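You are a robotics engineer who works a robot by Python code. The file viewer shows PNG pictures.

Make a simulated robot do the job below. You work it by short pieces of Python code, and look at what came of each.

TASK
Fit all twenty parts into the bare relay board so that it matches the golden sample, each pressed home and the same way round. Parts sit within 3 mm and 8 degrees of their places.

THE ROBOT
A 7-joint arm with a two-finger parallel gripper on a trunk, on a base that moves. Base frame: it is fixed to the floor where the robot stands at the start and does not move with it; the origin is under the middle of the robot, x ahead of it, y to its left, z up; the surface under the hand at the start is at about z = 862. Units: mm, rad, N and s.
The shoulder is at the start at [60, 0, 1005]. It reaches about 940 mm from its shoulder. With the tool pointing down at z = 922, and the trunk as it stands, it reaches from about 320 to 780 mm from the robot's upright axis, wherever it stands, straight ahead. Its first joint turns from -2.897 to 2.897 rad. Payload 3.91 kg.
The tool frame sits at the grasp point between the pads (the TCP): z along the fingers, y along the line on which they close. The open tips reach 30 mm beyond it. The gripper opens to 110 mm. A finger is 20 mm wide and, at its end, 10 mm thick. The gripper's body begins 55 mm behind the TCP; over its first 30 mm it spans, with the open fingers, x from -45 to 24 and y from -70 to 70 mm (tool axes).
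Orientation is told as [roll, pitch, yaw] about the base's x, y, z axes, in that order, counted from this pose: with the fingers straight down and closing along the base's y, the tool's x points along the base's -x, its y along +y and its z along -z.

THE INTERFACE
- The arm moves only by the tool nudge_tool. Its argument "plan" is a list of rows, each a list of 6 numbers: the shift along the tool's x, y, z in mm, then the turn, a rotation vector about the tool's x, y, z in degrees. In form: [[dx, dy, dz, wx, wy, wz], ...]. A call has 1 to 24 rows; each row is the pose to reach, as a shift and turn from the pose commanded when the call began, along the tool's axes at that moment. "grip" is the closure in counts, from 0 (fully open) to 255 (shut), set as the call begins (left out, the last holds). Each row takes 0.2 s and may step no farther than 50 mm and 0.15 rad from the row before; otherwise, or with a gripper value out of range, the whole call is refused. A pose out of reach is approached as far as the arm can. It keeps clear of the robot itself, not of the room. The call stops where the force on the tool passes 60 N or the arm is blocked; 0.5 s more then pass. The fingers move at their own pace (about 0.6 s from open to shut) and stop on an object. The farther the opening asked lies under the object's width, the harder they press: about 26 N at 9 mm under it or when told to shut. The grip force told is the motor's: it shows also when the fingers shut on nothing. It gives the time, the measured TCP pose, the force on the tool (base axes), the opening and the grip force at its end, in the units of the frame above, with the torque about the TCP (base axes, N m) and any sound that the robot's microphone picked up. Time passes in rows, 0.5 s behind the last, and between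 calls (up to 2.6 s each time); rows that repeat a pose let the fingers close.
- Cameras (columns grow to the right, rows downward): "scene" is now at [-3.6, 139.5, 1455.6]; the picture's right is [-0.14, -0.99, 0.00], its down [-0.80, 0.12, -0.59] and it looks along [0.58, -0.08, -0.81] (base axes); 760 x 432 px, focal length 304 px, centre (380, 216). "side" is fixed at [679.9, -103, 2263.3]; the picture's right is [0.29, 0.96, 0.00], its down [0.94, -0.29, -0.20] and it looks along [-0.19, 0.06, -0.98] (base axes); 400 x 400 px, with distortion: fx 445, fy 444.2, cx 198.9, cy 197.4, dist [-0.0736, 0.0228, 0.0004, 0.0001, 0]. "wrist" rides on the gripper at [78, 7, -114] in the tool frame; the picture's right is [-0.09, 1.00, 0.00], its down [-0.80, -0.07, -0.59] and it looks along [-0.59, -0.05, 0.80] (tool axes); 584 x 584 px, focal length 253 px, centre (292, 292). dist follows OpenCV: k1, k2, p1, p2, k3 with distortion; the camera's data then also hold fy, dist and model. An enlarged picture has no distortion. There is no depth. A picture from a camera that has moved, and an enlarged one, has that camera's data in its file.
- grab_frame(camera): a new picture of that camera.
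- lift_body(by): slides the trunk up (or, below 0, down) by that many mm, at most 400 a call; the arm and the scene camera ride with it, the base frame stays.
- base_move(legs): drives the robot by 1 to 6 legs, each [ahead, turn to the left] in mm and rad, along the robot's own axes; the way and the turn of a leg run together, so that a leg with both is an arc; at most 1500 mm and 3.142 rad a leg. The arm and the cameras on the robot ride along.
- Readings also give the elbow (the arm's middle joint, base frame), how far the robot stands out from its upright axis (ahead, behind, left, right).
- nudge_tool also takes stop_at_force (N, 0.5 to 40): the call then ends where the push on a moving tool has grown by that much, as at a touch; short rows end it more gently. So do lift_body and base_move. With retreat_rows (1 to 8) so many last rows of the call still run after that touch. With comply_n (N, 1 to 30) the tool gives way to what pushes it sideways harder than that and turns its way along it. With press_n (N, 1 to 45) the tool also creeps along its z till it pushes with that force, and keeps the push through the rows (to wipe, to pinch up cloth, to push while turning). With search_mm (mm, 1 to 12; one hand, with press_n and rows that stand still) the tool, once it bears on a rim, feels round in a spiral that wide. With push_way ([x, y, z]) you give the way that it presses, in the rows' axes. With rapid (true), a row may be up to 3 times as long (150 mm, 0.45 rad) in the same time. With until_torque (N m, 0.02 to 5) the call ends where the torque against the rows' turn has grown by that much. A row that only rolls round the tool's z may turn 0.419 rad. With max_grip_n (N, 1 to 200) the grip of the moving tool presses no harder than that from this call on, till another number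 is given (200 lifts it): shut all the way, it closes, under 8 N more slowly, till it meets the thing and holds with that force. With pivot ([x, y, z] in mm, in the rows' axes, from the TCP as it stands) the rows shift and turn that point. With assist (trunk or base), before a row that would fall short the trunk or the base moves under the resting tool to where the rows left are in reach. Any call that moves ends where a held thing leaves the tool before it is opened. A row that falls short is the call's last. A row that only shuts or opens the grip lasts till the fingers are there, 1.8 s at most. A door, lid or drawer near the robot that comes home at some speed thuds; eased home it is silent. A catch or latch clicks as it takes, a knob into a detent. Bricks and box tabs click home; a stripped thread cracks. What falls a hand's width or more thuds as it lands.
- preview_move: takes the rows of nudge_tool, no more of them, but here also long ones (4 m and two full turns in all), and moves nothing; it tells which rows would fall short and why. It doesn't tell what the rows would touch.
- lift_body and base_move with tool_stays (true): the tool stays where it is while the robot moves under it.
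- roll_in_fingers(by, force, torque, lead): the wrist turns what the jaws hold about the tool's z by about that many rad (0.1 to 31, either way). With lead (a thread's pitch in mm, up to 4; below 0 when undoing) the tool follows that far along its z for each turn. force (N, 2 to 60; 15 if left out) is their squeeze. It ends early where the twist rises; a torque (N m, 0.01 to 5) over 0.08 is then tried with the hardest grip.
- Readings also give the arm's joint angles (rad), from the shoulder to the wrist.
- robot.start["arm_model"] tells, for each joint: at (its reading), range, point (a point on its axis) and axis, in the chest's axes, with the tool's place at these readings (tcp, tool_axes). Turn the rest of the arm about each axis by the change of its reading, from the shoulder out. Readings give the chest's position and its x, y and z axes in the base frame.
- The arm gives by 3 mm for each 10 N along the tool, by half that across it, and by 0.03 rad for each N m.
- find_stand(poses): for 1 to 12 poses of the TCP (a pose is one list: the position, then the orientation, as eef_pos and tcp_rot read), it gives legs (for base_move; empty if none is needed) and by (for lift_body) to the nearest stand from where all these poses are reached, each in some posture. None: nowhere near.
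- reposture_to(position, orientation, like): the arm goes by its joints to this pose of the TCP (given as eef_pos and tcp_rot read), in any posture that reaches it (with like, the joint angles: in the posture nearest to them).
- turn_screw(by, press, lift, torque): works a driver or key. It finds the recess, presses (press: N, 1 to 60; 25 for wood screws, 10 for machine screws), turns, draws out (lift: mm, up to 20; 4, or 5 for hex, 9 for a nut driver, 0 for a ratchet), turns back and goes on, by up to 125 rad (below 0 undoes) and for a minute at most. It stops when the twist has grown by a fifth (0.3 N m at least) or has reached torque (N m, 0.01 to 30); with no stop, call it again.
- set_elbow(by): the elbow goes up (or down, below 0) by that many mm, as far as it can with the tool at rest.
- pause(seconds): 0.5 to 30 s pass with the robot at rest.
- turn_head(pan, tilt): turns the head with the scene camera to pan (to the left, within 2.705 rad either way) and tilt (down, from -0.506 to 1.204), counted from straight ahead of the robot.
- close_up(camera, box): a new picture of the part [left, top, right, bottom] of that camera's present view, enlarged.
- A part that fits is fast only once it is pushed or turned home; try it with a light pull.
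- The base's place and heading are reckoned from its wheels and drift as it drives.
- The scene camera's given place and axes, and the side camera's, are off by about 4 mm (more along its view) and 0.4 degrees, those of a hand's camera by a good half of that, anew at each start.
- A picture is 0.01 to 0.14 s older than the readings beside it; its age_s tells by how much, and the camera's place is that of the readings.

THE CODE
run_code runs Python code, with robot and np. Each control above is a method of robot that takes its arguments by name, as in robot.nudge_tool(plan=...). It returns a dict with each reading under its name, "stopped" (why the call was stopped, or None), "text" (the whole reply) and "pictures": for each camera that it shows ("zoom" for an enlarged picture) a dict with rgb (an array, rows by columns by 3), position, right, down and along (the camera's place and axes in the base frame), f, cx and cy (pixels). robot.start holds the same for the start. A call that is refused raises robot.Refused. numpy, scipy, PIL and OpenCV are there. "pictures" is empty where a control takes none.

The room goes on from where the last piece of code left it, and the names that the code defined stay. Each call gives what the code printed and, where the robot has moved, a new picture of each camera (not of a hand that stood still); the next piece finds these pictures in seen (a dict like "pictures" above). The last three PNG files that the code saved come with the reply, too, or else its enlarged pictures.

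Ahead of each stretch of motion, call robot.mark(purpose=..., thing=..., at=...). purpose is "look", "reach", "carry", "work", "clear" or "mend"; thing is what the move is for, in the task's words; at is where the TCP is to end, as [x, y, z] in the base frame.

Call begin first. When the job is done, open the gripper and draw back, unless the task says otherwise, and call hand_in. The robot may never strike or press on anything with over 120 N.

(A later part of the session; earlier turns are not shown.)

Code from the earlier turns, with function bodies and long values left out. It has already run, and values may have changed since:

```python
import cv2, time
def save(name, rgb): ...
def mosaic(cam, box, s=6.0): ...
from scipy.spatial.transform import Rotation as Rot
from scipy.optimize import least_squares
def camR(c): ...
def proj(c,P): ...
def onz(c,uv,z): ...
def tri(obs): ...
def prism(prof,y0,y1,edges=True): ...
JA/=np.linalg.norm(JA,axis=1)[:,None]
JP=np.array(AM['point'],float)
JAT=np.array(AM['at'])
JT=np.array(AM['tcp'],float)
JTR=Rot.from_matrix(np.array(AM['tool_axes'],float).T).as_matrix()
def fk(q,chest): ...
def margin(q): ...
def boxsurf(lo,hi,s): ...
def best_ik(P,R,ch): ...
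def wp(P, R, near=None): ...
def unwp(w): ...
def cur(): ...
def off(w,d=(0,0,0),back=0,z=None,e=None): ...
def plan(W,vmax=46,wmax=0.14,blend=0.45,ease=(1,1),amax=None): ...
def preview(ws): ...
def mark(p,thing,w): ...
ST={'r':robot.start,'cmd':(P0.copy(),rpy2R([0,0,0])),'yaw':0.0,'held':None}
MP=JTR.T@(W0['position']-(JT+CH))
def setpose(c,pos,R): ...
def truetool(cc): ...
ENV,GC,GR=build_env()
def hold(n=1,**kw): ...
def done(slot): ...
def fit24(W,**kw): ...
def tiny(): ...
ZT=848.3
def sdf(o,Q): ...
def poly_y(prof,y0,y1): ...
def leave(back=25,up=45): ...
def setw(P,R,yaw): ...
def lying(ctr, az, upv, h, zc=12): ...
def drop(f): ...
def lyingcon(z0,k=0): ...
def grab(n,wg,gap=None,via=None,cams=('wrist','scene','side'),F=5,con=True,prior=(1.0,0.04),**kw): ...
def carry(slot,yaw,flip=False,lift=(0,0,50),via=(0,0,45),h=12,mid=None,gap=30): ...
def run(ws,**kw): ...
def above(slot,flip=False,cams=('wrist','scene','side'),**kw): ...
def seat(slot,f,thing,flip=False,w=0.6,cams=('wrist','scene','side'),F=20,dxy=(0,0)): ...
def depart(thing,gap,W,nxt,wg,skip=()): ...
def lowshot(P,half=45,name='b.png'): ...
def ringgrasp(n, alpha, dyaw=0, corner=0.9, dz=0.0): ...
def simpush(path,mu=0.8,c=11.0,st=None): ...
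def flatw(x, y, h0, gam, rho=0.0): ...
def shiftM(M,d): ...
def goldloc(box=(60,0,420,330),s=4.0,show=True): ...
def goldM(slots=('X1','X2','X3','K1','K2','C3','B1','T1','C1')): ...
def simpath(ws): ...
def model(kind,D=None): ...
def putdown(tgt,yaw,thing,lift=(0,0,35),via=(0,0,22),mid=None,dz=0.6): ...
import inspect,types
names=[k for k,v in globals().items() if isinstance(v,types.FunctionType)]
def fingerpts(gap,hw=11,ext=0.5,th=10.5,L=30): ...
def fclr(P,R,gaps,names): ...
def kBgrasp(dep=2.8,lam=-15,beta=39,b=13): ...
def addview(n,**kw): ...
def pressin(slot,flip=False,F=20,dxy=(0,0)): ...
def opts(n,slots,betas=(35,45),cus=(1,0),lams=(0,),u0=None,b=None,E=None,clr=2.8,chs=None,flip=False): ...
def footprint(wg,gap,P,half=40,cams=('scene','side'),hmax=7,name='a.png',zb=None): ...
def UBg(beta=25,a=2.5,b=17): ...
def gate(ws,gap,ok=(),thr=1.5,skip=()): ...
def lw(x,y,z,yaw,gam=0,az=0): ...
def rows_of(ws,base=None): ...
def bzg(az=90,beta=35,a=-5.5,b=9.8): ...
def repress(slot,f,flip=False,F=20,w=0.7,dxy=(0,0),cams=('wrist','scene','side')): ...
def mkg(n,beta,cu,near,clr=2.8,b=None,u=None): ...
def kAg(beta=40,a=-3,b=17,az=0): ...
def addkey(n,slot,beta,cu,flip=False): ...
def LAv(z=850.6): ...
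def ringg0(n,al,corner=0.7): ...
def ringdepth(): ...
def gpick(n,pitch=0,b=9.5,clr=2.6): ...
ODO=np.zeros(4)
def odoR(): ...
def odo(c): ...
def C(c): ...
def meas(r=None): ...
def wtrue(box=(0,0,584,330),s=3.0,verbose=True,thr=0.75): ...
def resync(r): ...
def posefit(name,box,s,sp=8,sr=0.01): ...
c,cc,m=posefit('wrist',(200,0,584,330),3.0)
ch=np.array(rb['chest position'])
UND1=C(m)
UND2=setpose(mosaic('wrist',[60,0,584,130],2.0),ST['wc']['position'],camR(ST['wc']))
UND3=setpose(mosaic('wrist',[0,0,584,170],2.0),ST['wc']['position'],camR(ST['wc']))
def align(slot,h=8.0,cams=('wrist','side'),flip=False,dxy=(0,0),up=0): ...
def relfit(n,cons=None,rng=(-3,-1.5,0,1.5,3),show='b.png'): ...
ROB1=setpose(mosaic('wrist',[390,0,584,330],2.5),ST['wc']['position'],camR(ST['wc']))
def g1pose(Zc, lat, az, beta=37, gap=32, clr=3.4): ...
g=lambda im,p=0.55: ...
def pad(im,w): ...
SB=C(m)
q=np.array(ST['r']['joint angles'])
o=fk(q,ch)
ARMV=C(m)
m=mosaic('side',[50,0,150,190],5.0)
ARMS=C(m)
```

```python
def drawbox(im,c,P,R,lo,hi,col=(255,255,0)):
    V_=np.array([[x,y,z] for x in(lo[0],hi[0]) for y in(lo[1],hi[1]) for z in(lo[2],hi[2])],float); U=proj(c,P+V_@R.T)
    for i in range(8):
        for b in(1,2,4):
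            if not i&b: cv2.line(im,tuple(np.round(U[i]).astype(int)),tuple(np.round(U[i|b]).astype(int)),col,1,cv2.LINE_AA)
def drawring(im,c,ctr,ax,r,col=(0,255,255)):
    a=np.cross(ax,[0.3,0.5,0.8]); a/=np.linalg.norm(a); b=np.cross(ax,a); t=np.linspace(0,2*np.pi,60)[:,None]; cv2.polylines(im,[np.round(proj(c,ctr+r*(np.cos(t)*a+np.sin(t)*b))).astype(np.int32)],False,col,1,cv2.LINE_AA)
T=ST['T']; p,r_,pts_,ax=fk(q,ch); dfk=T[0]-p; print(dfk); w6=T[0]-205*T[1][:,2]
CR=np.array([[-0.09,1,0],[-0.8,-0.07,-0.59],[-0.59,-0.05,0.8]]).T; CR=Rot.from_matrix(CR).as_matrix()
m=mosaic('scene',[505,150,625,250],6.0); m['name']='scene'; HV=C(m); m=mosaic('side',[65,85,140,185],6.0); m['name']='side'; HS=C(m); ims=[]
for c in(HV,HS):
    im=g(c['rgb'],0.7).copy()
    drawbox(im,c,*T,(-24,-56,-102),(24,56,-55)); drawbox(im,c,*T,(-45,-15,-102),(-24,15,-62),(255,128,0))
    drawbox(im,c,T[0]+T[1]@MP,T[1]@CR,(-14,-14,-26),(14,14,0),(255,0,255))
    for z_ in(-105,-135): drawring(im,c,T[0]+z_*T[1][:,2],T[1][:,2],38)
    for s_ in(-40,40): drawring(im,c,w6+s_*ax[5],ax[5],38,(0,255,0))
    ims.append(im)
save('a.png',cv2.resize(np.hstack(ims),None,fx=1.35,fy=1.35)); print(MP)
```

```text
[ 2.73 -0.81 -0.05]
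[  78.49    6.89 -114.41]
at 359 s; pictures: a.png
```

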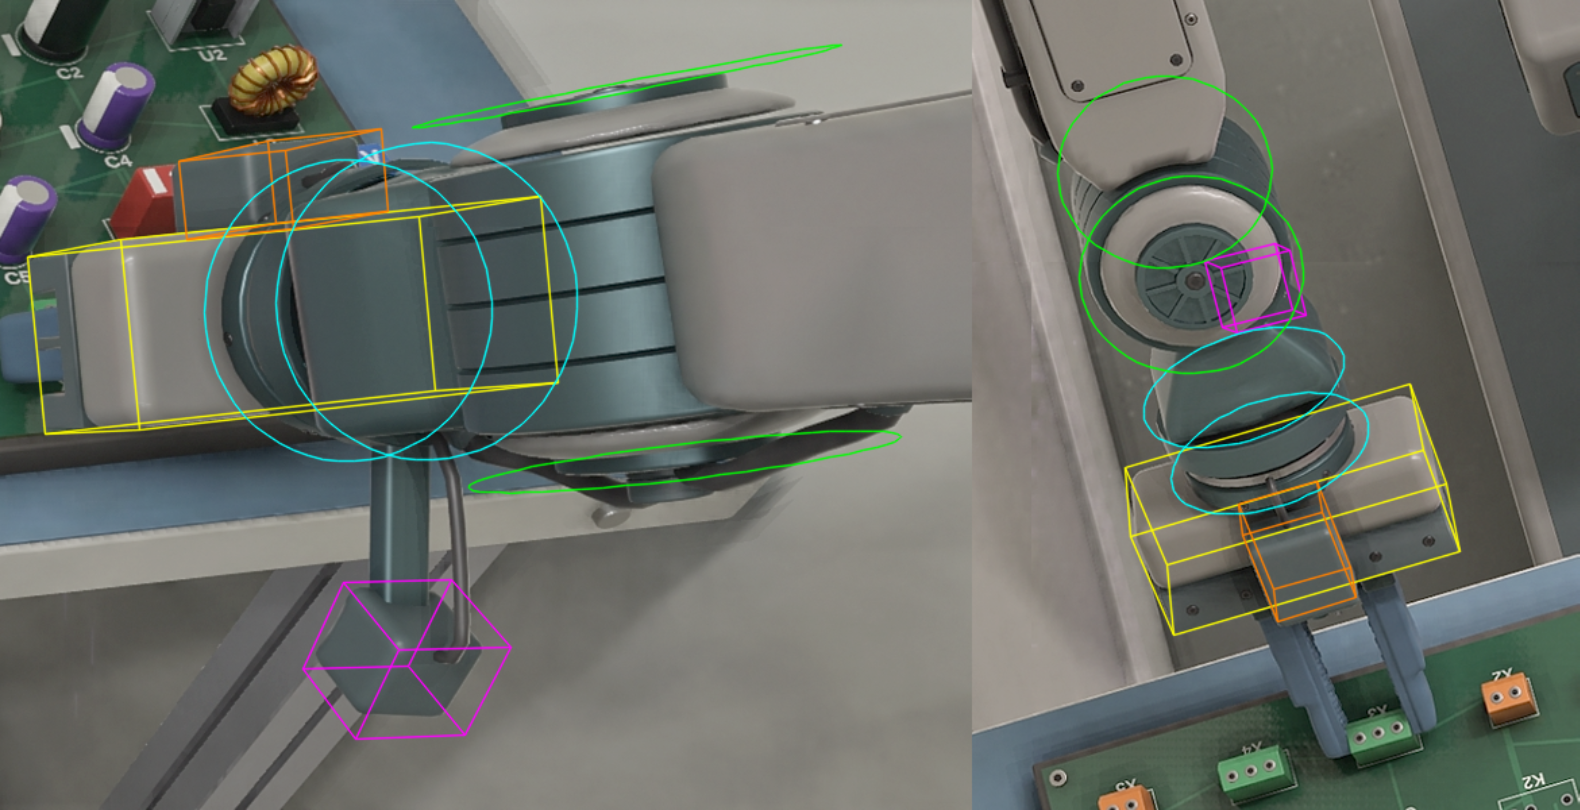

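```python
def armpts(gap,s=6):
    A=np.array; H={}
    H['house']=np.vstack([boxsurf(A([-23,-55,-100]),A([23,55,-55]),s),boxsurf(A([-45,-15,-98]),A([-23,15,-62]),s)])
    H['cam']=np.vstack([MP+boxsurf(A([-13,-13,-24]),A([13,13,0]),s*0.7)@CR.T,boxsurf(A([30,-3,-140]),A([80,14,-116]),s)])
    t=np.linspace(0,2*np.pi,int(220/s),endpoint=False); H['neck']=np.vstack([np.c_[35*np.cos(t),35*np.sin(t),np.full(len(t),z)] for z in np.arange(-100,-190,-s*1.4)])
    F=[]
    for sg in(1,-1):
        for lo,hi in(((-11,0,0),(11,10.5,30.5)),((-13,0,-55),(13,16,0))):
            Q=boxsurf(A(lo,float),A(hi,float),s*0.8); Q[:,1]=sg*(Q[:,1]+gap/2); F.append(Q)
    H['fing']=np.vstack(F); return H
OB={'panel':[ENV['gold'][0]],'plate':ENV['stand'][:2],'wall':[np.array([[-1.,0,0,852]])],'bench':[np.array([[0,0,1.,-ZT]])]}
def armclr(P,R,gap,q=None,c_=None,held=None,names=None,H=None):
    H=dict(H or armpts(gap)); W_={k:P+v@R.T for k,v in H.items()}
    if held is not None: W_['held']=P+held@R.T
    w6=P-205*R[:,2]; out={}
    if q is not None:
        p,r_,pts_,ax=fk(q,c_); e=pts_[3]+(w6-pts_[5]); p5=pts_[4]+(w6-pts_[5]); t=np.linspace(0,2*np.pi,36,endpoint=False)[:,None]; a6=ax[5]; u=np.cross(a6,R[:,2]); v=np.cross(a6,u)
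        W_['j6']=np.vstack([w6+s_*a6+r*(np.cos(t)*u+np.sin(t)*v) for s_,r in((-48,12),(-41,23),(-33,34),(-20,34),(-7,34),(7,34),(20,34),(33,34),(41,23),(48,12))])
        d=(p5-w6); L=np.linalg.norm(d); d/=L; n=np.cross(a6,d); Q=boxsurf(np.array([-1,-1,0.1]),np.array([1,1,1.]),0.12); Q=np.vstack([np.c_[Q[:,:2],Q[:,2]+k] for k in(0,0.02,0.04,0.06,0.08)]); hw=31+12*Q[:,2:3]
        W_['fore']=w6+Q[:,2:3]*L*d+hw*Q[:,0:1]*a6+(hw+6)*Q[:,1:2]*n
    for k,Q in W_.items():
        for on,os_ in (names or OB).items(): out[k+'/'+on]=min(sdf(o,Q).min() for o in os_)
    return out
def low(d,thr=25): return {k:round(float(v),1) for k,v in d.items() if v<thr}
ims=[]
for cam,box,s_ in(('side',[95,225,215,335],5.0),('scene',[405,30,535,140],5.0)):
    m=mosaic(cam,box,s_); m['name']=cam; c=C(m); im=g(c['rgb'],0.8).copy(); o=ENV['gold'][0]; drawbox(im,c,o[0],o[1],-o[2],o[2],(255,0,255)); ims.append(im)
save('a.png',np.hstack(ims))
for bx in(170,200):
  cF=np.array([bx+0.9,0,1164.3])
  for th in(34,37,40):
    for az in(0,-5):
        w=lw(607,-196,866,-180+az,90-th,az); P,R=unwp(w); m_,qq=best_ik(P,R,cF); print(bx,th,az,round(m_,2),qq.round(2),low(armclr(P,R,44,qq,cF),30))
```

```text
170 34 0 0.44 [-0.03  1.33 -0.63  1.3   0.23  1.56  2.56] {'house/panel': 20.2, 'house/plate': 10.6, 'cam/bench': 18.5, 'fing/plate': 27.6, 'fing/bench': 8.3, 'j6/wall': 7.7, 'fore/panel': 29.9, 'fore/plate': 23.6, 'fore/wall': 19.4}
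170 34 -5 0.4 [-0.01  1.35 -0.65  1.28  0.28  1.61  2.58] {'house/panel': 19.3, 'house/plate': 15.8, 'cam/bench': 18.5, 'fing/plate': 29.3, 'fing/bench': 8.3, 'j6/wall': 7.2, 'fore/panel': 28.8, 'fore/plate': 23.5, 'fore/wall': 18.9}
170 37 0 0.45 [-0.04  1.3  -0.62  1.35  0.24  1.5   2.55] {'house/panel': 15.3, 'house/plate': 10.6, 'cam/bench': 28.0, 'neck/panel': 27.2, 'fing/plate': 27.6, 'fing/bench': 8.6, 'j6/wall': 14.3, 'fore/plate': 24.9, 'fore/wall': 25.4}
170 37 -5 0.43 [-0.02  1.31 -0.65  1.33  0.3   1.55  2.58] {'house/panel': 14.3, 'house/plate': 15.5, 'cam/bench': 28.0, 'neck/panel': 27.0, 'fing/plate': 29.2, 'fing/bench': 8.6, 'j6/wall': 13.8, 'fore/panel': 29.3, 'fore/plate': 24.6, 'fore/wall': 25.0}
170 40 0 0.46 [-0.04  1.26 -0.62  1.4   0.25  1.44  2.55] {'house/panel': 10.4, 'house/plate': 10.6, 'neck/panel': 20.4, 'fing/plate': 27.6, 'fing/bench': 9.0, 'j6/wall': 21.5, 'fore/plate': 25.2}
170 40 -5 0.43 [-0.02  1.28 -0.64  1.38  0.31  1.49  2.57] {'house/panel': 9.4, 'house/plate': 15.2, 'neck/panel': 20.2, 'fing/plate': 29.0, 'fing/bench': 9.0, 'j6/wall': 21.0, 'fore/panel': 28.6, 'fore/plate': 25.2}
200 34 0 0.46 [-0.05  1.29 -0.62  1.44  0.21  1.47  2.54] {'house/panel': 20.2, 'house/plate': 10.6, 'cam/bench': 18.5, 'fing/plate': 27.6, 'fing/bench': 8.3, 'j6/wall': 7.5, 'fore/plate': 29.0, 'fore/wall': 15.8}
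200 34 -5 0.44 [-0.02  1.3  -0.64  1.42  0.27  1.52  2.56] {'house/panel': 19.3, 'house/plate': 15.8, 'cam/bench': 18.5, 'fing/plate': 29.3, 'fing/bench': 8.3, 'j6/wall': 7.0, 'fore/plate': 28.6, 'fore/wall': 15.3}
200 37 0 0.46 [-0.05  1.25 -0.62  1.48  0.22  1.41  2.54] {'house/panel': 15.3, 'house/plate': 10.6, 'cam/bench': 28.0, 'neck/panel': 27.2, 'fing/plate': 27.6, 'fing/bench': 8.6, 'j6/wall': 14.1, 'fore/plate': 29.7, 'fore/wall': 21.9}
200 37 -5 0.44 [-0.03  1.27 -0.64  1.46  0.28  1.46  2.56] {'house/panel': 14.3, 'house/plate': 15.5, 'cam/bench': 28.0, 'neck/panel': 27.0, 'fing/plate': 29.2, 'fing/bench': 8.6, 'j6/wall': 13.6, 'fore/plate': 28.8, 'fore/wall': 21.5}
200 40 0 0.47 [-0.05  1.22 -0.61  1.52  0.23  1.36  2.53] {'house/panel': 10.4, 'house/plate': 10.6, 'neck/panel': 20.4, 'fing/plate': 27.6, 'fing/bench': 9.0, 'j6/wall': 21.4, 'fore/plate': 29.0, 'fore/wall': 28.7}
200 40 -5 0.45 [-0.03  1.24 -0.63  1.5   0.29  1.4   2.55] {'house/panel': 9.4, 'house/plate': 15.2, 'neck/panel': 20.2, 'fing/plate': 29.0, 'fing/bench': 9.0, 'j6/wall': 20.8, 'fore/plate': 29.2, 'fore/wall': 28.2}
at 359 s; pictures: a.png
```

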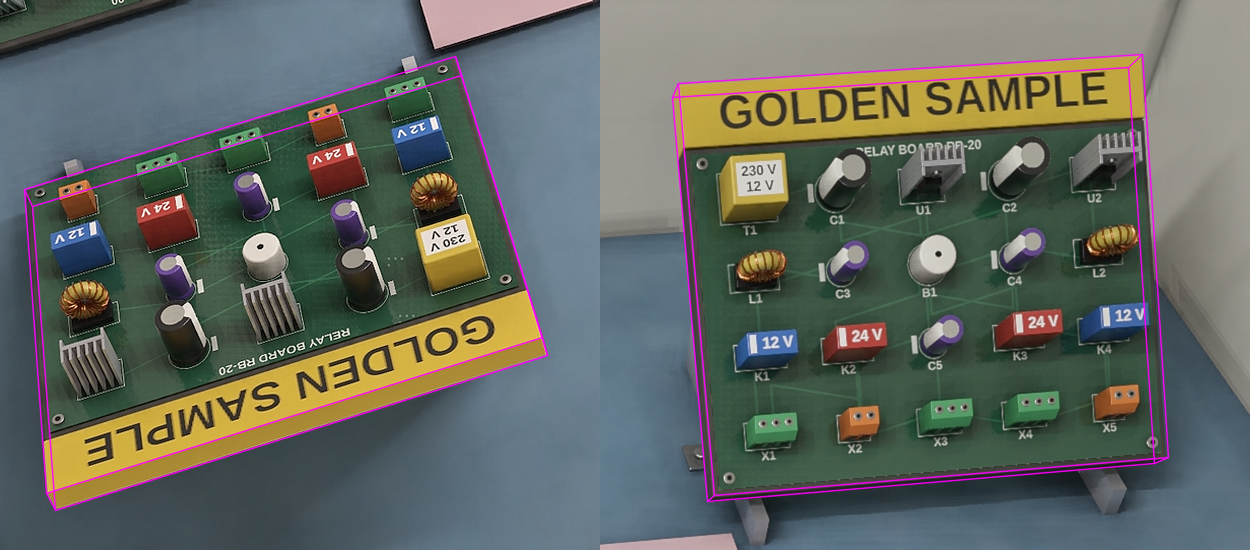

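```python
def planesof(o):
    if isinstance(o,np.ndarray): return o
    c_,R,h=o; return np.array([np.r_[s*R[:,i],-s*R[:,i]@c_-h[i]] for i in range(3) for s in(1,-1)])
PLS=[planesof(o) for k in('panel','plate') for o in OB[k]]+[planesof(o) for o in ENV['fix'][:2]]
print(ENV['fix'])
def fastclr(w,Qs,nf):
    P,R=unwp(w); Q=P+Qs@R.T; out=[(Q@pl[:,:3].T+pl[:,3]).max(1).min() for pl in PLS]; w6=P-205*R[:,2]
    out+=[852-Q[:,0].max(),852-w6[0]-37,Q[:-nf,2].min()-ZT,Q[-nf:,2].min()-ZT+14]
    return np.array(out)
def optpath(W0,gap,held=None,m=19,sub=3,lam=0.12,free=None):
    H=armpts(gap,9); F=H['fing'] if held is None else np.vstack([H['fing'],held]); Qs=np.vstack([H['house'],H['cam'],H['neck'],F]); nf=len(F); W0=np.array(W0); n=len(W0); sc=np.array([1,1,1,2.5,2.5,2.5])
    def full(x): return np.vstack([W0[:1],x.reshape(-1,6),W0[-1:]])
    def res(x):
        W=full(x); r=[lam*((W[2:]-2*W[1:-1]+W[:-2])*sc).ravel(),0.02*((W[1:]-W[:-1])*sc).ravel()]
        for i in range(n-1):
            for t in np.arange(sub)/sub: r.append(np.maximum(m-fastclr(W[i]+t*(W[i+1]-W[i]),Qs,nf),0))
        return np.concatenate(r)
    nr=len(res(W0[1:-1].ravel())); k=len(PLS)+4; S=np.zeros((nr,(n-2)*6),bool); S[:(n-2)*6+(n-1)*6]=False
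    for j in range(1,n-1):
        cs=slice((j-1)*6,j*6)
        for i in(j-2,j-1,j):
            if 0<=i<n-2: S[i*6:(i+1)*6,cs]=True
        for i in(j-1,j): S[(n-2)*6+i*6:(n-2)*6+(i+1)*6,cs]=True; o=(n-2)*6+(n-1)*6+i*sub*k; S[o:o+sub*k,cs]=True
    s=least_squares(res,W0[1:-1].ravel(),jac_sparsity=S,diff_step=None,x_scale=np.tile(1/sc,n-2),max_nfev=80); return full(s.x)
def resample(W,n):
    W=np.array(W); d=np.r_[0,np.cumsum(np.linalg.norm(np.diff(W,axis=0)*[1,1,1,2.5,2.5,2.5],axis=1))]; t=np.linspace(0,d[-1],n); return np.stack([np.interp(t,d,W[:,j]) for j in range(6)],1)
wdeep=lw(607,-196,866,-184,52.5,-4); wlook_=lw(640,-198,872,-184,47,-4); print(wdeep,wlook_)
import time; t0=time.time()
W0=resample([lw(770,-215,1075,-90),lw(772,-215,900,-90),lw(715,-210,875,-130,22,-15),wlook_,wdeep],15)
WIN=optpath(W0,44); print(time.time()-t0)
for w in resample(WIN,22): print(w.round(),low(armclr(*unwp(w),44),18))
```

```text
[(array([514.5 , 459.65, 867.  ]), array([[1., 0., 0.],
       [0., 1., 0.],
       [0., 0., 1.]]), array([ 43.5 , 260.35,  19.  ])), (array([607.  , 459.65, 889.75]), array([[1., 0., 0.],
       [0., 1., 0.],
       [0., 0., 1.]]), array([ 45.  , 260.35,  41.75])), (array([ 769. ,  482.5, 1124. ]), array([[1., 0., 0.],
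       [0., 1., 0.],
       [0., 0., 1.]]), array([ 84. , 237.5, 276. ]))]
[ 607.  -196.   866.     0.   -52.5 -184. ] [ 640. -198.  872.    0.  -47. -184.]
25.75449228286743
[ 770. -215. 1075.    0.    0.  -90.] {}
[ 772. -215. 1049.    0.    0.  -90.] {}
[ 774. -215. 1024.    0.    0.  -91.] {}
[ 776. -215.  998.    1.    0.  -91.] {}
[ 777. -214.  972.    1.    0.  -90.] {}
[ 778. -214.  946.    0.    0.  -90.] {}
[ 778. -214.  921.   -0.    0.  -90.] {}
[ 775. -213.  895.   -2.   -1.  -90.] {}
[ 764. -214.  885.   -7.   -5.  -90.] {'house/wall': 17.7}
[ 757. -217.  874.   -9.  -13.  -92.] {'fing/bench': 17.6}
[ 748. -221.  867.   -9.  -18.  -99.] {'fing/bench': 10.5}
[ 737. -224.  864.   -8.  -22. -107.] {'fing/bench': 6.7}
[ 724. -227.  862.   -6.  -25. -116.] {'fing/bench': 5.7}
[ 711. -230.  861.   -5.  -28. -124.] {'fing/bench': 4.9}
[ 698. -231.  861.   -4.  -31. -132.] {'fing/bench': 5.0}
[ 685. -232.  861.   -2.  -33. -140.] {'house/plate': 17.7, 'fing/bench': 5.0}
[ 672. -230.  861.   -1.  -36. -149.] {'house/plate': 17.9, 'cam/wall': 18.0, 'fing/bench': 4.8}
[ 661. -227.  860.   -0.  -38. -158.] {'fing/bench': 4.6}
[ 649. -223.  860.    0.  -41. -166.] {'fing/bench': 4.3}
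[ 637. -218.  860.    0.  -43. -175.] {'house/panel': 17.6, 'fing/bench': 4.1}
[ 623. -210.  861.   -0.  -48. -181.] {'fing/bench': 4.2}
[ 607. -196.  866.    0.  -52. -184.] {'house/panel': 13.7, 'house/plate': 14.5, 'fing/bench': 8.7}
at 359 s; pictures: none, as the robot has not moved
```

```python
c=cur(); a=off(c,(0,0,20),back=10); W=[a,off(a,(8,4,26)),lw(365,-215,930,-90)]
ws,rp=fit24(W)
if gate(ws,31,ok=('X3','board'),thr=3):
    mark('clear','green terminal',a); r=hold(1,gap=31)
    robot.mark(purpose='reach',thing='transformer',at=[745.,-215.,1120.]); r=run(ws[:4],rapid=rp); r=run(ws[4:],rapid=rp,gap=44); wtrue(); PRE=dict(T=ST['T'],r=ST['r']); print(r['joint angles'])
    r=robot.lift_body(by=160); print(r['text']); resync(r); tiny()
```

```text
16 {'fing/X3': (2.2, 0)} (0.24, 0, 4) every row is in reach
t 359.6 tip [ 254.4 -258.1  873.5] [ -0.2 -37.2   0.2] F [-0.4, -0.2, -0.9] gap 30.7 gf 0.1 | err [ 1.9 -1.1 -0.8] [-0.1 -0.2  0.1] |  ['mean force: [-0.93, 0.14, 1.33]']
t 360.9 tip [ 273.2 -250.1  929.1] [  0.1 -31.6 -14.3] F [0.0, 0.9, 0.1] gap 30.7 gf 0.1 | err [ 1.5 -2.9  0.5] [ 0.  -0.3 -0.2] |  []
  (resync position)
t 363.8 tip [ 364.9 -214.5  926.9] [  0.1   0.1 -90.2] F [0.2, 0.4, 0.4] gap 43.8 gf 0.0 | err [-0.1  0.4 -3.1] [ 0.1 -0.1 -0.2] |  []
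  (resync position)
holes 7 slots 0 rms 0.21 true tip [ 368.37 -212.5   926.39    0.13    0.14  -90.28] true-expected [-0.09  0.11  0.64 -0.06 -0.02 -0.02] true-cmd [ 3.47  2.1  -0.51  0.13  0.14 -0.28]
[0.276, 0.534, -0.187, 1.595, 0.115, 1.023, 1.08]
clock: 366.4
eef_pos: [365.1, -211.4, 1117.4]
tcp_rot: [0.0, 0.001, -1.571]
force: [0.1, -0.4, 0.0]
wrist_torque: [-0.04, 0.02, -0.01]
finger_gap: 43.8
grasp_force: 0.0
joint angles: [0.283, 0.534, -0.175, 1.595, 0.105, 1.021, 1.086]
elbow: [81.8, -68.8, 1471.0]
trunk travel left (down, up): [-610.0, 0.0]
robot x, y, heading: [-194.8, 0.2, 0.003]
stands out: [614.0, 250.0, 258.0, 269.0]
chest position: [-192.4, 0.6, 1164.3]
chest axes: [[1.0, 0.0029, 0.0], [-0.0029, 1.0, 0.0], [0.0, 0.0, 1.0]]
head pan, tilt: [-0.145, 0.946]
at 366 s; pictures: scene, wrist, side
```

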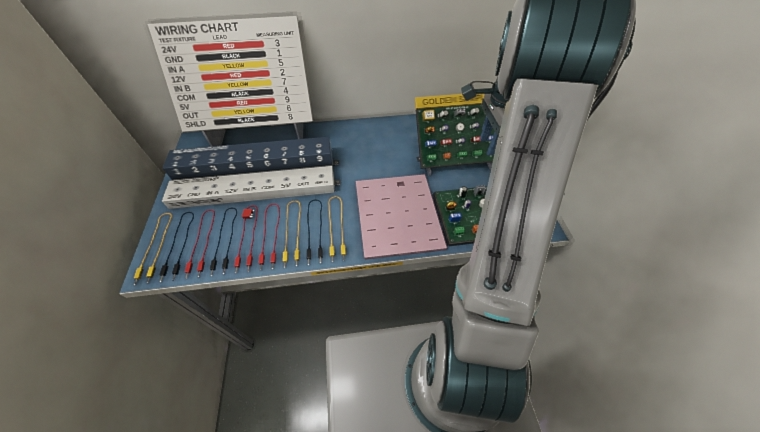

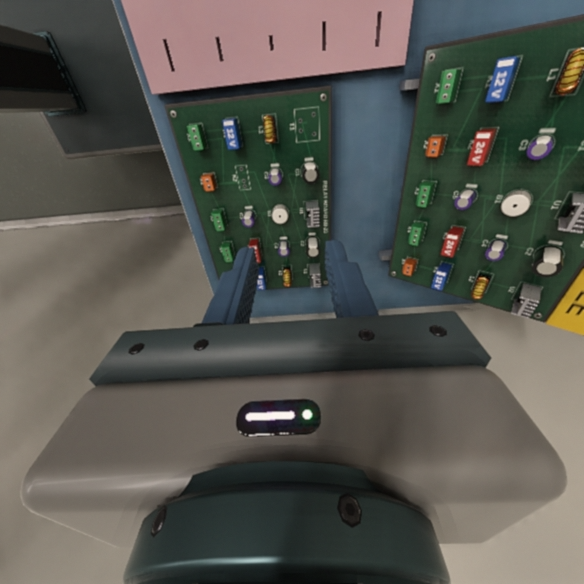

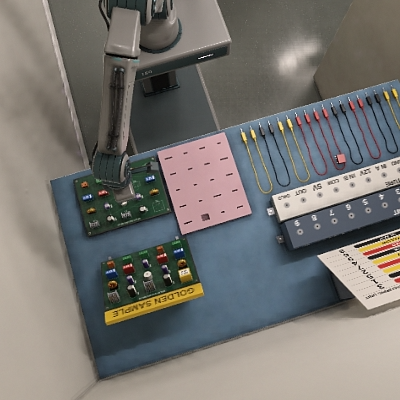

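```python
rb=r; wtrue(); m=mosaic('wrist',[160,80,345,300],5.0); BV=setpose(m,ST['wc']['position'],camR(ST['wc'])); BV['name']='wrist'
save('a.png',np.rot90(g(m['rgb'],0.75),1))
m=mosaic('side',[110,0,250,140],6.0); m['name']='side'; SB2=C(m); im=g(m['rgb'],0.6).copy()
drawbox(im,SB2,np.zeros(3),np.eye(3),(-300,-127,922),(-24,216,1005)); drawbox(im,SB2,np.zeros(3),np.eye(3),(-420,-90,250),(-303,90,848),(0,255,255)); save('b.png',im)
```

```text
holes 7 slots 5 rms 0.52 true tip [ 368.19 -212.43 1086.33    0.14    0.07  -90.05] true-expected [-0.06  0.35 -0.75 -0.04 -0.   -0.02] true-cmd [ 2.19  0.24 -1.07  0.14  0.01 -0.04]
at 366 s; pictures: a.png, b.png
```

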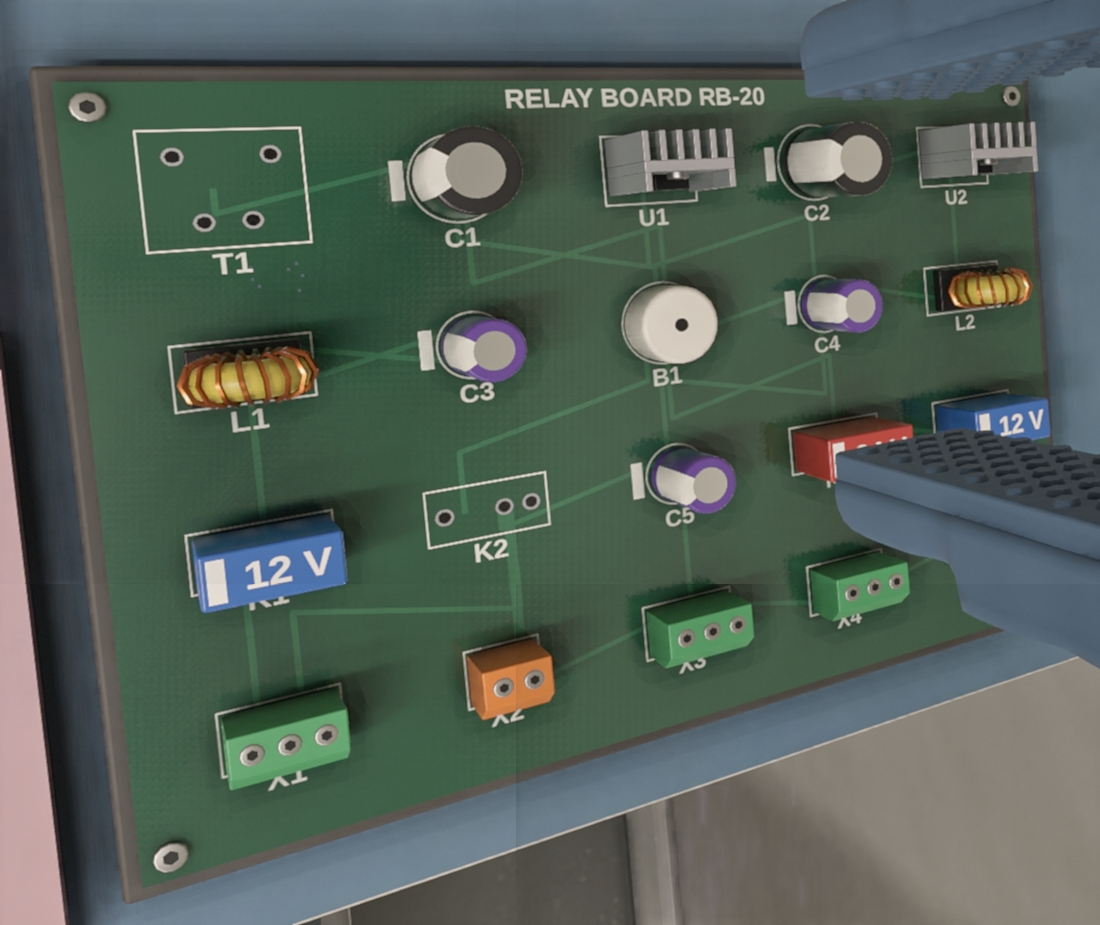

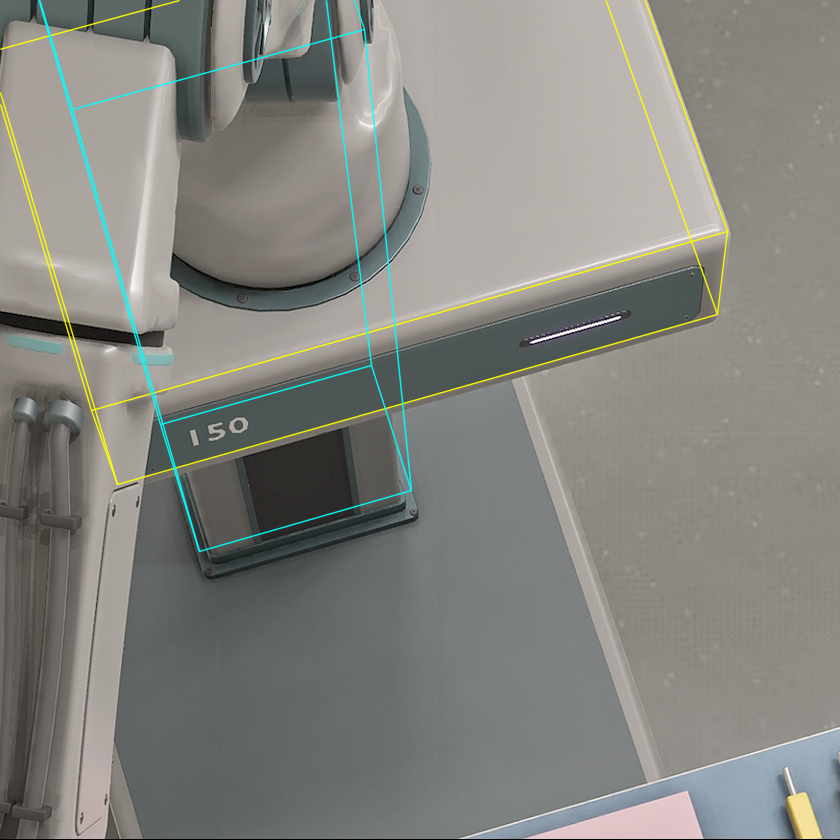

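```python
PRE=dict(T=ST['T'],r=rb); r=robot.base_move(legs=[[378,0]]); print(r['text']); rb=r; resync(r); ch=np.array(r['chest position']); tiny()
```

```text
clock: 369.0
eef_pos: [735.1, -216.2, 1117.6]
tcp_rot: [0.001, 0.0, -1.575]
force: [0.9, -0.1, 0.1]
wrist_torque: [0.05, 0.0, 0.03]
finger_gap: 43.8
grasp_force: 0.1
joint angles: [0.283, 0.532, -0.175, 1.597, 0.105, 1.021, 1.086]
elbow: [452.6, -70.9, 1474.5]
trunk travel left (down, up): [-610.0, 0.0]
robot x, y, heading: [179.7, 1.3, -0.003]
stands out: [614.0, 250.0, 258.0, 269.0]
chest position: [179.8, 0.3, 1164.4]
chest axes: [[1.0, -0.0021, -0.0003], [0.0021, 1.0, 0.0], [0.0003, 0.0, 1.0]]
head pan, tilt: [-0.145, 0.946]
at 369 s; pictures: scene, wrist, side
```

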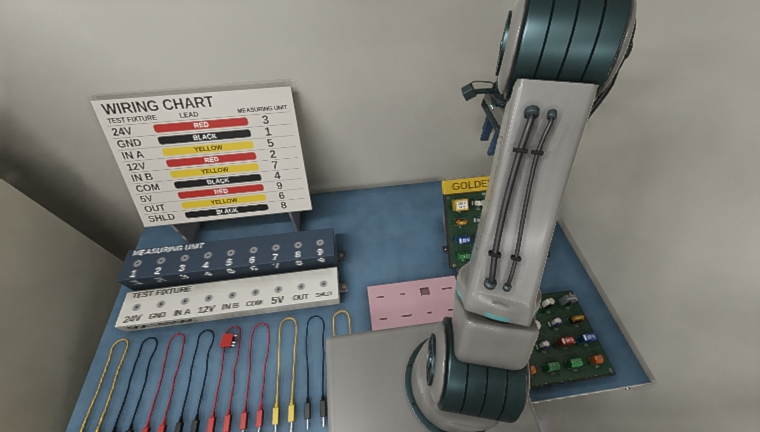

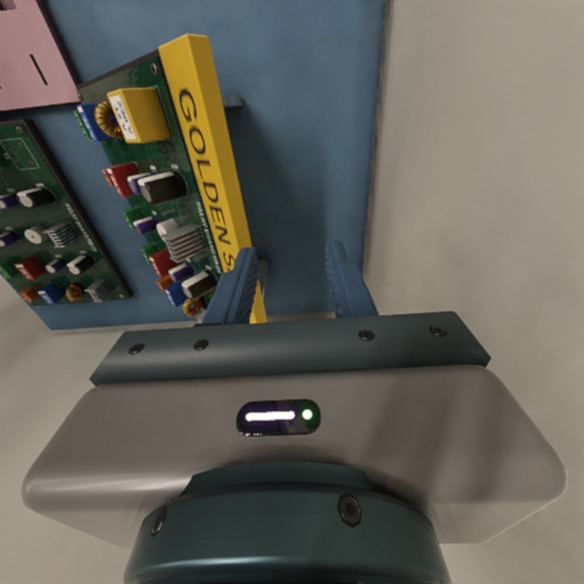

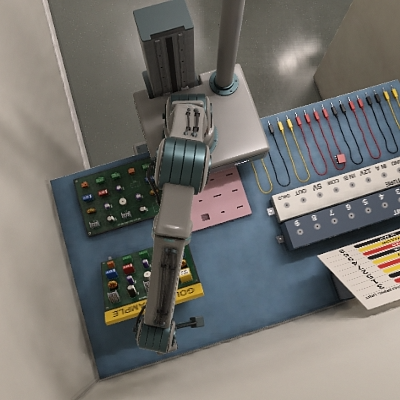

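```python
c2,cc2,m2=posefit('scene',(350,265,470,340),5.0)
v=np.array([470,20,860])-c2['position']; print('shift at foam',cc2['position']+camR(cc2)@(camR(c2).T@v)-[470,20,860])
goldloc(box=(40,20,300,330),s=4.0); Tg=ST['T']
c,cc,m=posefit('wrist',(0,0,140,330),4.0); print('tip shift by holes/slots',wp(*truetool(cc))-wp(*truetool(c)))
```

```text
scene 0 6 0.24 dpos [ 0.71  1.99 -0.6 ] drot [-0.06 -0.07  0.03]
shift at foam [ 1.68  1.41 -0.14]
Traceback (most recent call last):
  File "code193", line 3, in <module>
    goldloc(box=(40,20,300,330),s=4.0); Tg=ST['T']
    ~~~~~~~^^^^^^^^^^^^^^^^^^^^^^^^^^^
  File "code74", line 24, in goldloc
    m=mosaic('wrist',list(box),s); m['name']='wrist'; c=biased(C(m)); c['occ']=finger_occ(*truetool(c),ST['r']['finger_gap'])
                                                                               ~~~~~~~~~~^^^^^^^^^^^^^^^^^^^^^^^^^^^^^^^^^^^^
TypeError: 'list' object is not callable
at 369 s; pictures: 2070_zoom.png, 2071_zoom.png, 2072_zoom.png
```

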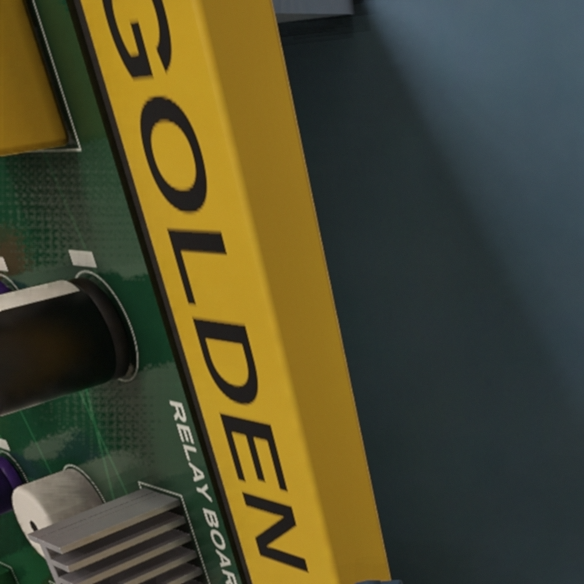

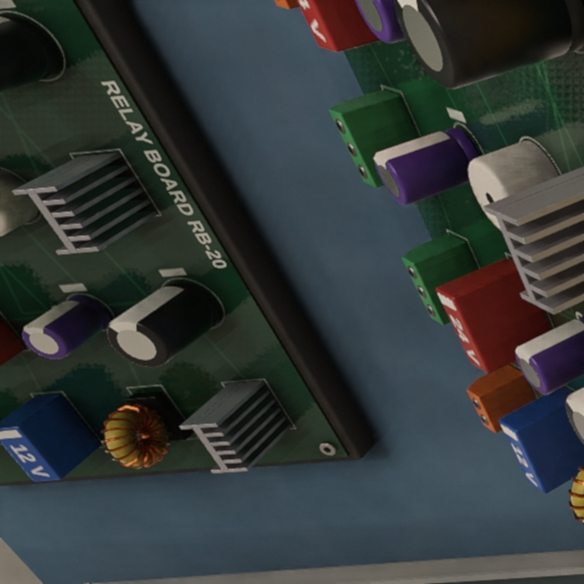

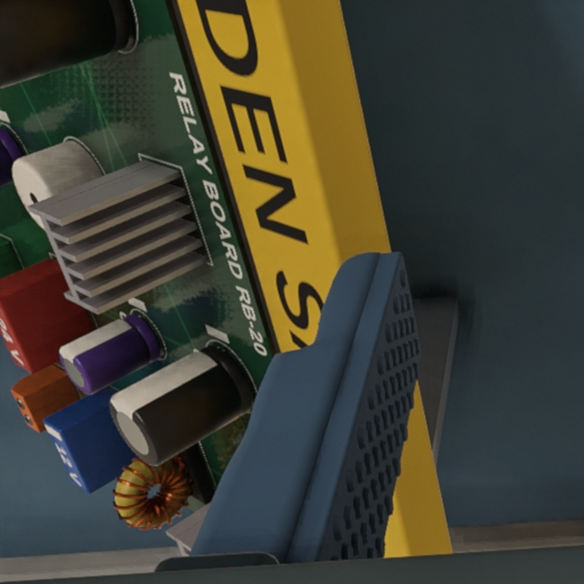

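```python
import linecache,gc
print([k for k in names if not isinstance(globals().get(k),types.FunctionType)])
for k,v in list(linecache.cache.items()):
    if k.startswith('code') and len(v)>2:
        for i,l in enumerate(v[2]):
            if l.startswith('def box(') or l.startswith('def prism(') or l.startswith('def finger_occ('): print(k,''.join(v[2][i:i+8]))
print([o for o in gc.get_objects() if isinstance(o,types.FunctionType) and o.__name__=='box'])
pr=prism([(0,0),(2,0),(2,3),(0,3)],-1,1); print({k:(v if not isinstance(v,list) else v[:3]) for k,v in pr.items()})
M_=model('K'); print([{k:(np.shape(v) if hasattr(v,'__len__') else v) for k,v in m_.items()} for m_ in M_]); print(M_[0])
```

```text
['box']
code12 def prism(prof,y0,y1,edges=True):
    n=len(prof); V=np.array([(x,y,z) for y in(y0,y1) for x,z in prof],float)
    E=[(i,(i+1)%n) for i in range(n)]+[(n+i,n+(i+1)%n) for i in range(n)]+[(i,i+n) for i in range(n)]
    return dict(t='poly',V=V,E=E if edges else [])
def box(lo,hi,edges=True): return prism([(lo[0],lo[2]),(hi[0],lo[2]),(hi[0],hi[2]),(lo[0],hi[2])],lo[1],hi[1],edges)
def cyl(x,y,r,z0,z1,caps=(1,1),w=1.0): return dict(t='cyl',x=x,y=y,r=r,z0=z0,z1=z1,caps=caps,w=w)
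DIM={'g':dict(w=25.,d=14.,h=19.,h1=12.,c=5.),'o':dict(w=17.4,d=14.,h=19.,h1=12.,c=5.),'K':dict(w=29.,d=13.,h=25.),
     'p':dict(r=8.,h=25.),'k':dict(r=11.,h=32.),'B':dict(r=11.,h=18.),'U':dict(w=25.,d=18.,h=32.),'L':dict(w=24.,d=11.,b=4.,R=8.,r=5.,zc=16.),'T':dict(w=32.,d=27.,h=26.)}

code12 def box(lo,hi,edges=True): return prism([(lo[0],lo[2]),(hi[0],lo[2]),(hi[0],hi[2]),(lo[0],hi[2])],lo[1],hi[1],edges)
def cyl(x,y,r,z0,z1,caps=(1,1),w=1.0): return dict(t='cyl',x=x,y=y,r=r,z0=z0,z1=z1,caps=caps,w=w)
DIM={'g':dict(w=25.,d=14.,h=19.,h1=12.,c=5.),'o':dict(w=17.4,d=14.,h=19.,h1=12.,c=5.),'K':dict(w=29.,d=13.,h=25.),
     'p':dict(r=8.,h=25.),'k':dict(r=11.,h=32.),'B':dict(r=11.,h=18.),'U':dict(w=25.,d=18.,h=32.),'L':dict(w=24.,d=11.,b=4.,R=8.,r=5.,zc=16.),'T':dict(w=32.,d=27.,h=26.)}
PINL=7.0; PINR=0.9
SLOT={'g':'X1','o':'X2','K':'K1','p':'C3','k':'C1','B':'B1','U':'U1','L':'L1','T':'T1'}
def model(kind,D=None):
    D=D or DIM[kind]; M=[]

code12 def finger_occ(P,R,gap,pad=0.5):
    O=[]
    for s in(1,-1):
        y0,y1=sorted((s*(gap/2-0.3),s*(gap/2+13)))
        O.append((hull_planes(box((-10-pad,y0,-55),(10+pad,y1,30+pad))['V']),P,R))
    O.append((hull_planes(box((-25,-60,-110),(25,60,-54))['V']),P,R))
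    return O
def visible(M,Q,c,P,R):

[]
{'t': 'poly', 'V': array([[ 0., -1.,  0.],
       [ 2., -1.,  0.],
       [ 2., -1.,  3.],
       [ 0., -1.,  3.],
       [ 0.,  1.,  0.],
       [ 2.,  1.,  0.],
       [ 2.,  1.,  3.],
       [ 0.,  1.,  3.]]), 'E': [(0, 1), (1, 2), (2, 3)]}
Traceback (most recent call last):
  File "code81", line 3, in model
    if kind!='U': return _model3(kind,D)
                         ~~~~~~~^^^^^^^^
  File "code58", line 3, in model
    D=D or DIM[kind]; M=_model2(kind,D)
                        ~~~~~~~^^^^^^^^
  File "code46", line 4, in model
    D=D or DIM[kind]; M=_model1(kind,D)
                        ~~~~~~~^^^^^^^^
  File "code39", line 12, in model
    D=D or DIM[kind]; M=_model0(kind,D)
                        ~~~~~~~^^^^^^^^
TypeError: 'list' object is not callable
at 369 s; pictures: none, as the robot has not moved
```

```python
def box(lo,hi,edges=True): return prism([(lo[0],lo[2]),(hi[0],lo[2]),(hi[0],hi[2]),(lo[0],hi[2])],lo[1],hi[1],edges)
print(len(model('K')),len(model('T')))
ODO[:3]+=[1.7,1.4,0]; resync(rb)
goldloc(box=(40,20,300,330),s=4.0); Tg=ST['T']
c,cc,m=posefit('wrist',(0,0,140,330),4.0); print('tip shift by holes/slots',wp(*truetool(cc))-wp(*truetool(c)))
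```

```text
5 5
gold fit [0.21] [1081] true tip [ 741.5  -214.44 1085.64   -0.08    0.03  -90.23] true-expected [ 0.38  1.4  -0.35 -0.16  0.04  0.08] true-cmd [ 3.77  1.66 -1.96 -0.14  0.03  0.01]
wrist 4 1 0.66 dpos [-0.11  2.09  0.03] drot [-0.12  0.05  0.04]
tip shift by holes/slots [-0.19  1.77  0.21 -0.05 -0.12  0.04]
at 369 s; pictures: a.png
```

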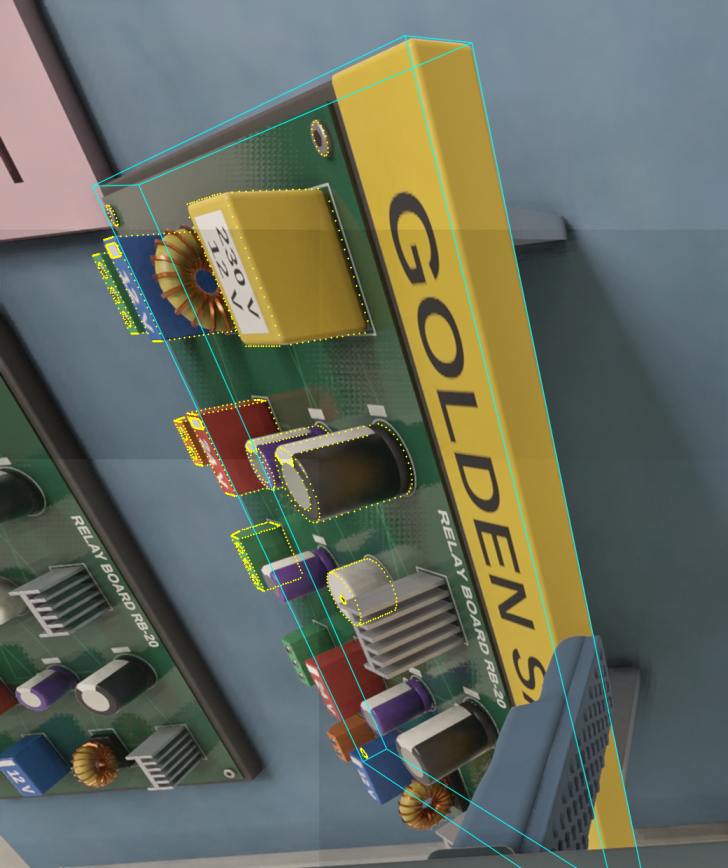

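```python
ODO[1]+=1.2; resync(rb); goldloc(box=(40,20,300,330),s=4.0,show=False); DT=wp(*ST['T'],near=-90)[:3]-cur()[:3]; print(DT)
def armgate(ws,gap,held=None,dt=None,thr=22,sub=2,verbose=True):
    dt=DT if dt is None else dt; W=np.vstack([cur(),ws]); Wd=np.array([W[i]+t*(W[i+1]-W[i]) for i in range(len(W)-1) for t in(np.arange(sub)+1)/sub]); Q=simpath(Wd); H=armpts(gap); best={}
    for i,(w,qq) in enumerate(zip(Wd,Q)):
        for k,v in armclr(*unwp(off(w,dt)),gap,qq[:7],np.array(ST['r']['chest position']),held,H=H).items():
            if v<best.get(k,(thr,))[0]: best[k]=(round(float(v),1),i//sub)
    pv=preview(ws)
    if verbose: print(len(ws),best,'margin',round(min(margin(x[:7]).min() for x in Q),2),'end q',Q[-1].round(2),pv[:200])
    return best,pv.startswith('every row')
w1=off(lw(776,-212,957,-90),-DT); ws=plan([off(lw(772,-213,1055,-90),-DT),w1],vmax=24)
b,ok=armgate(ws,44,thr=30)
if ok and all(v[0]>15 for v in b.values()):
    mark('reach','transformer',wdeep); r=run(ws,stop_at_force=None) if False else run(ws); print(r['joint angles'],r['elbow'],r['stands out'])
```

```text
gold fit [0.2] [1090] true tip [ 741.56 -214.39 1085.79   -0.07    0.04  -90.21] true-expected [ 0.44  0.25 -0.2  -0.15  0.05  0.1 ] true-cmd [ 3.83  0.51 -1.81 -0.13  0.04  0.03]
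[ 3.83  0.51 -1.81]
9 {'house/wall': (21.0, 8)} margin 0.98 end q [ 0.28  0.78 -0.14  1.55  0.14  0.81  1.09  0.  ] every row is in reach
t 371.2 tip [ 773.  -213.3  959.7] [  0.2   0.  -90.2] F [1.2, -0.3, -0.1] gap 43.8 gf 0.0 | err [ 0.7 -0.8  0.9] [-0.  -0.2 -0.2] |  []
[0.278, 0.782, -0.152, 1.557, 0.148, 0.813, 1.087] [517.5, -86.6, 1408.6] [650.0, 250.0, 258.0, 267.0]
at 371 s; pictures: scene, wrist, side, 2085_zoom.png, 2086_zoom.png, 2087_zoom.png
```

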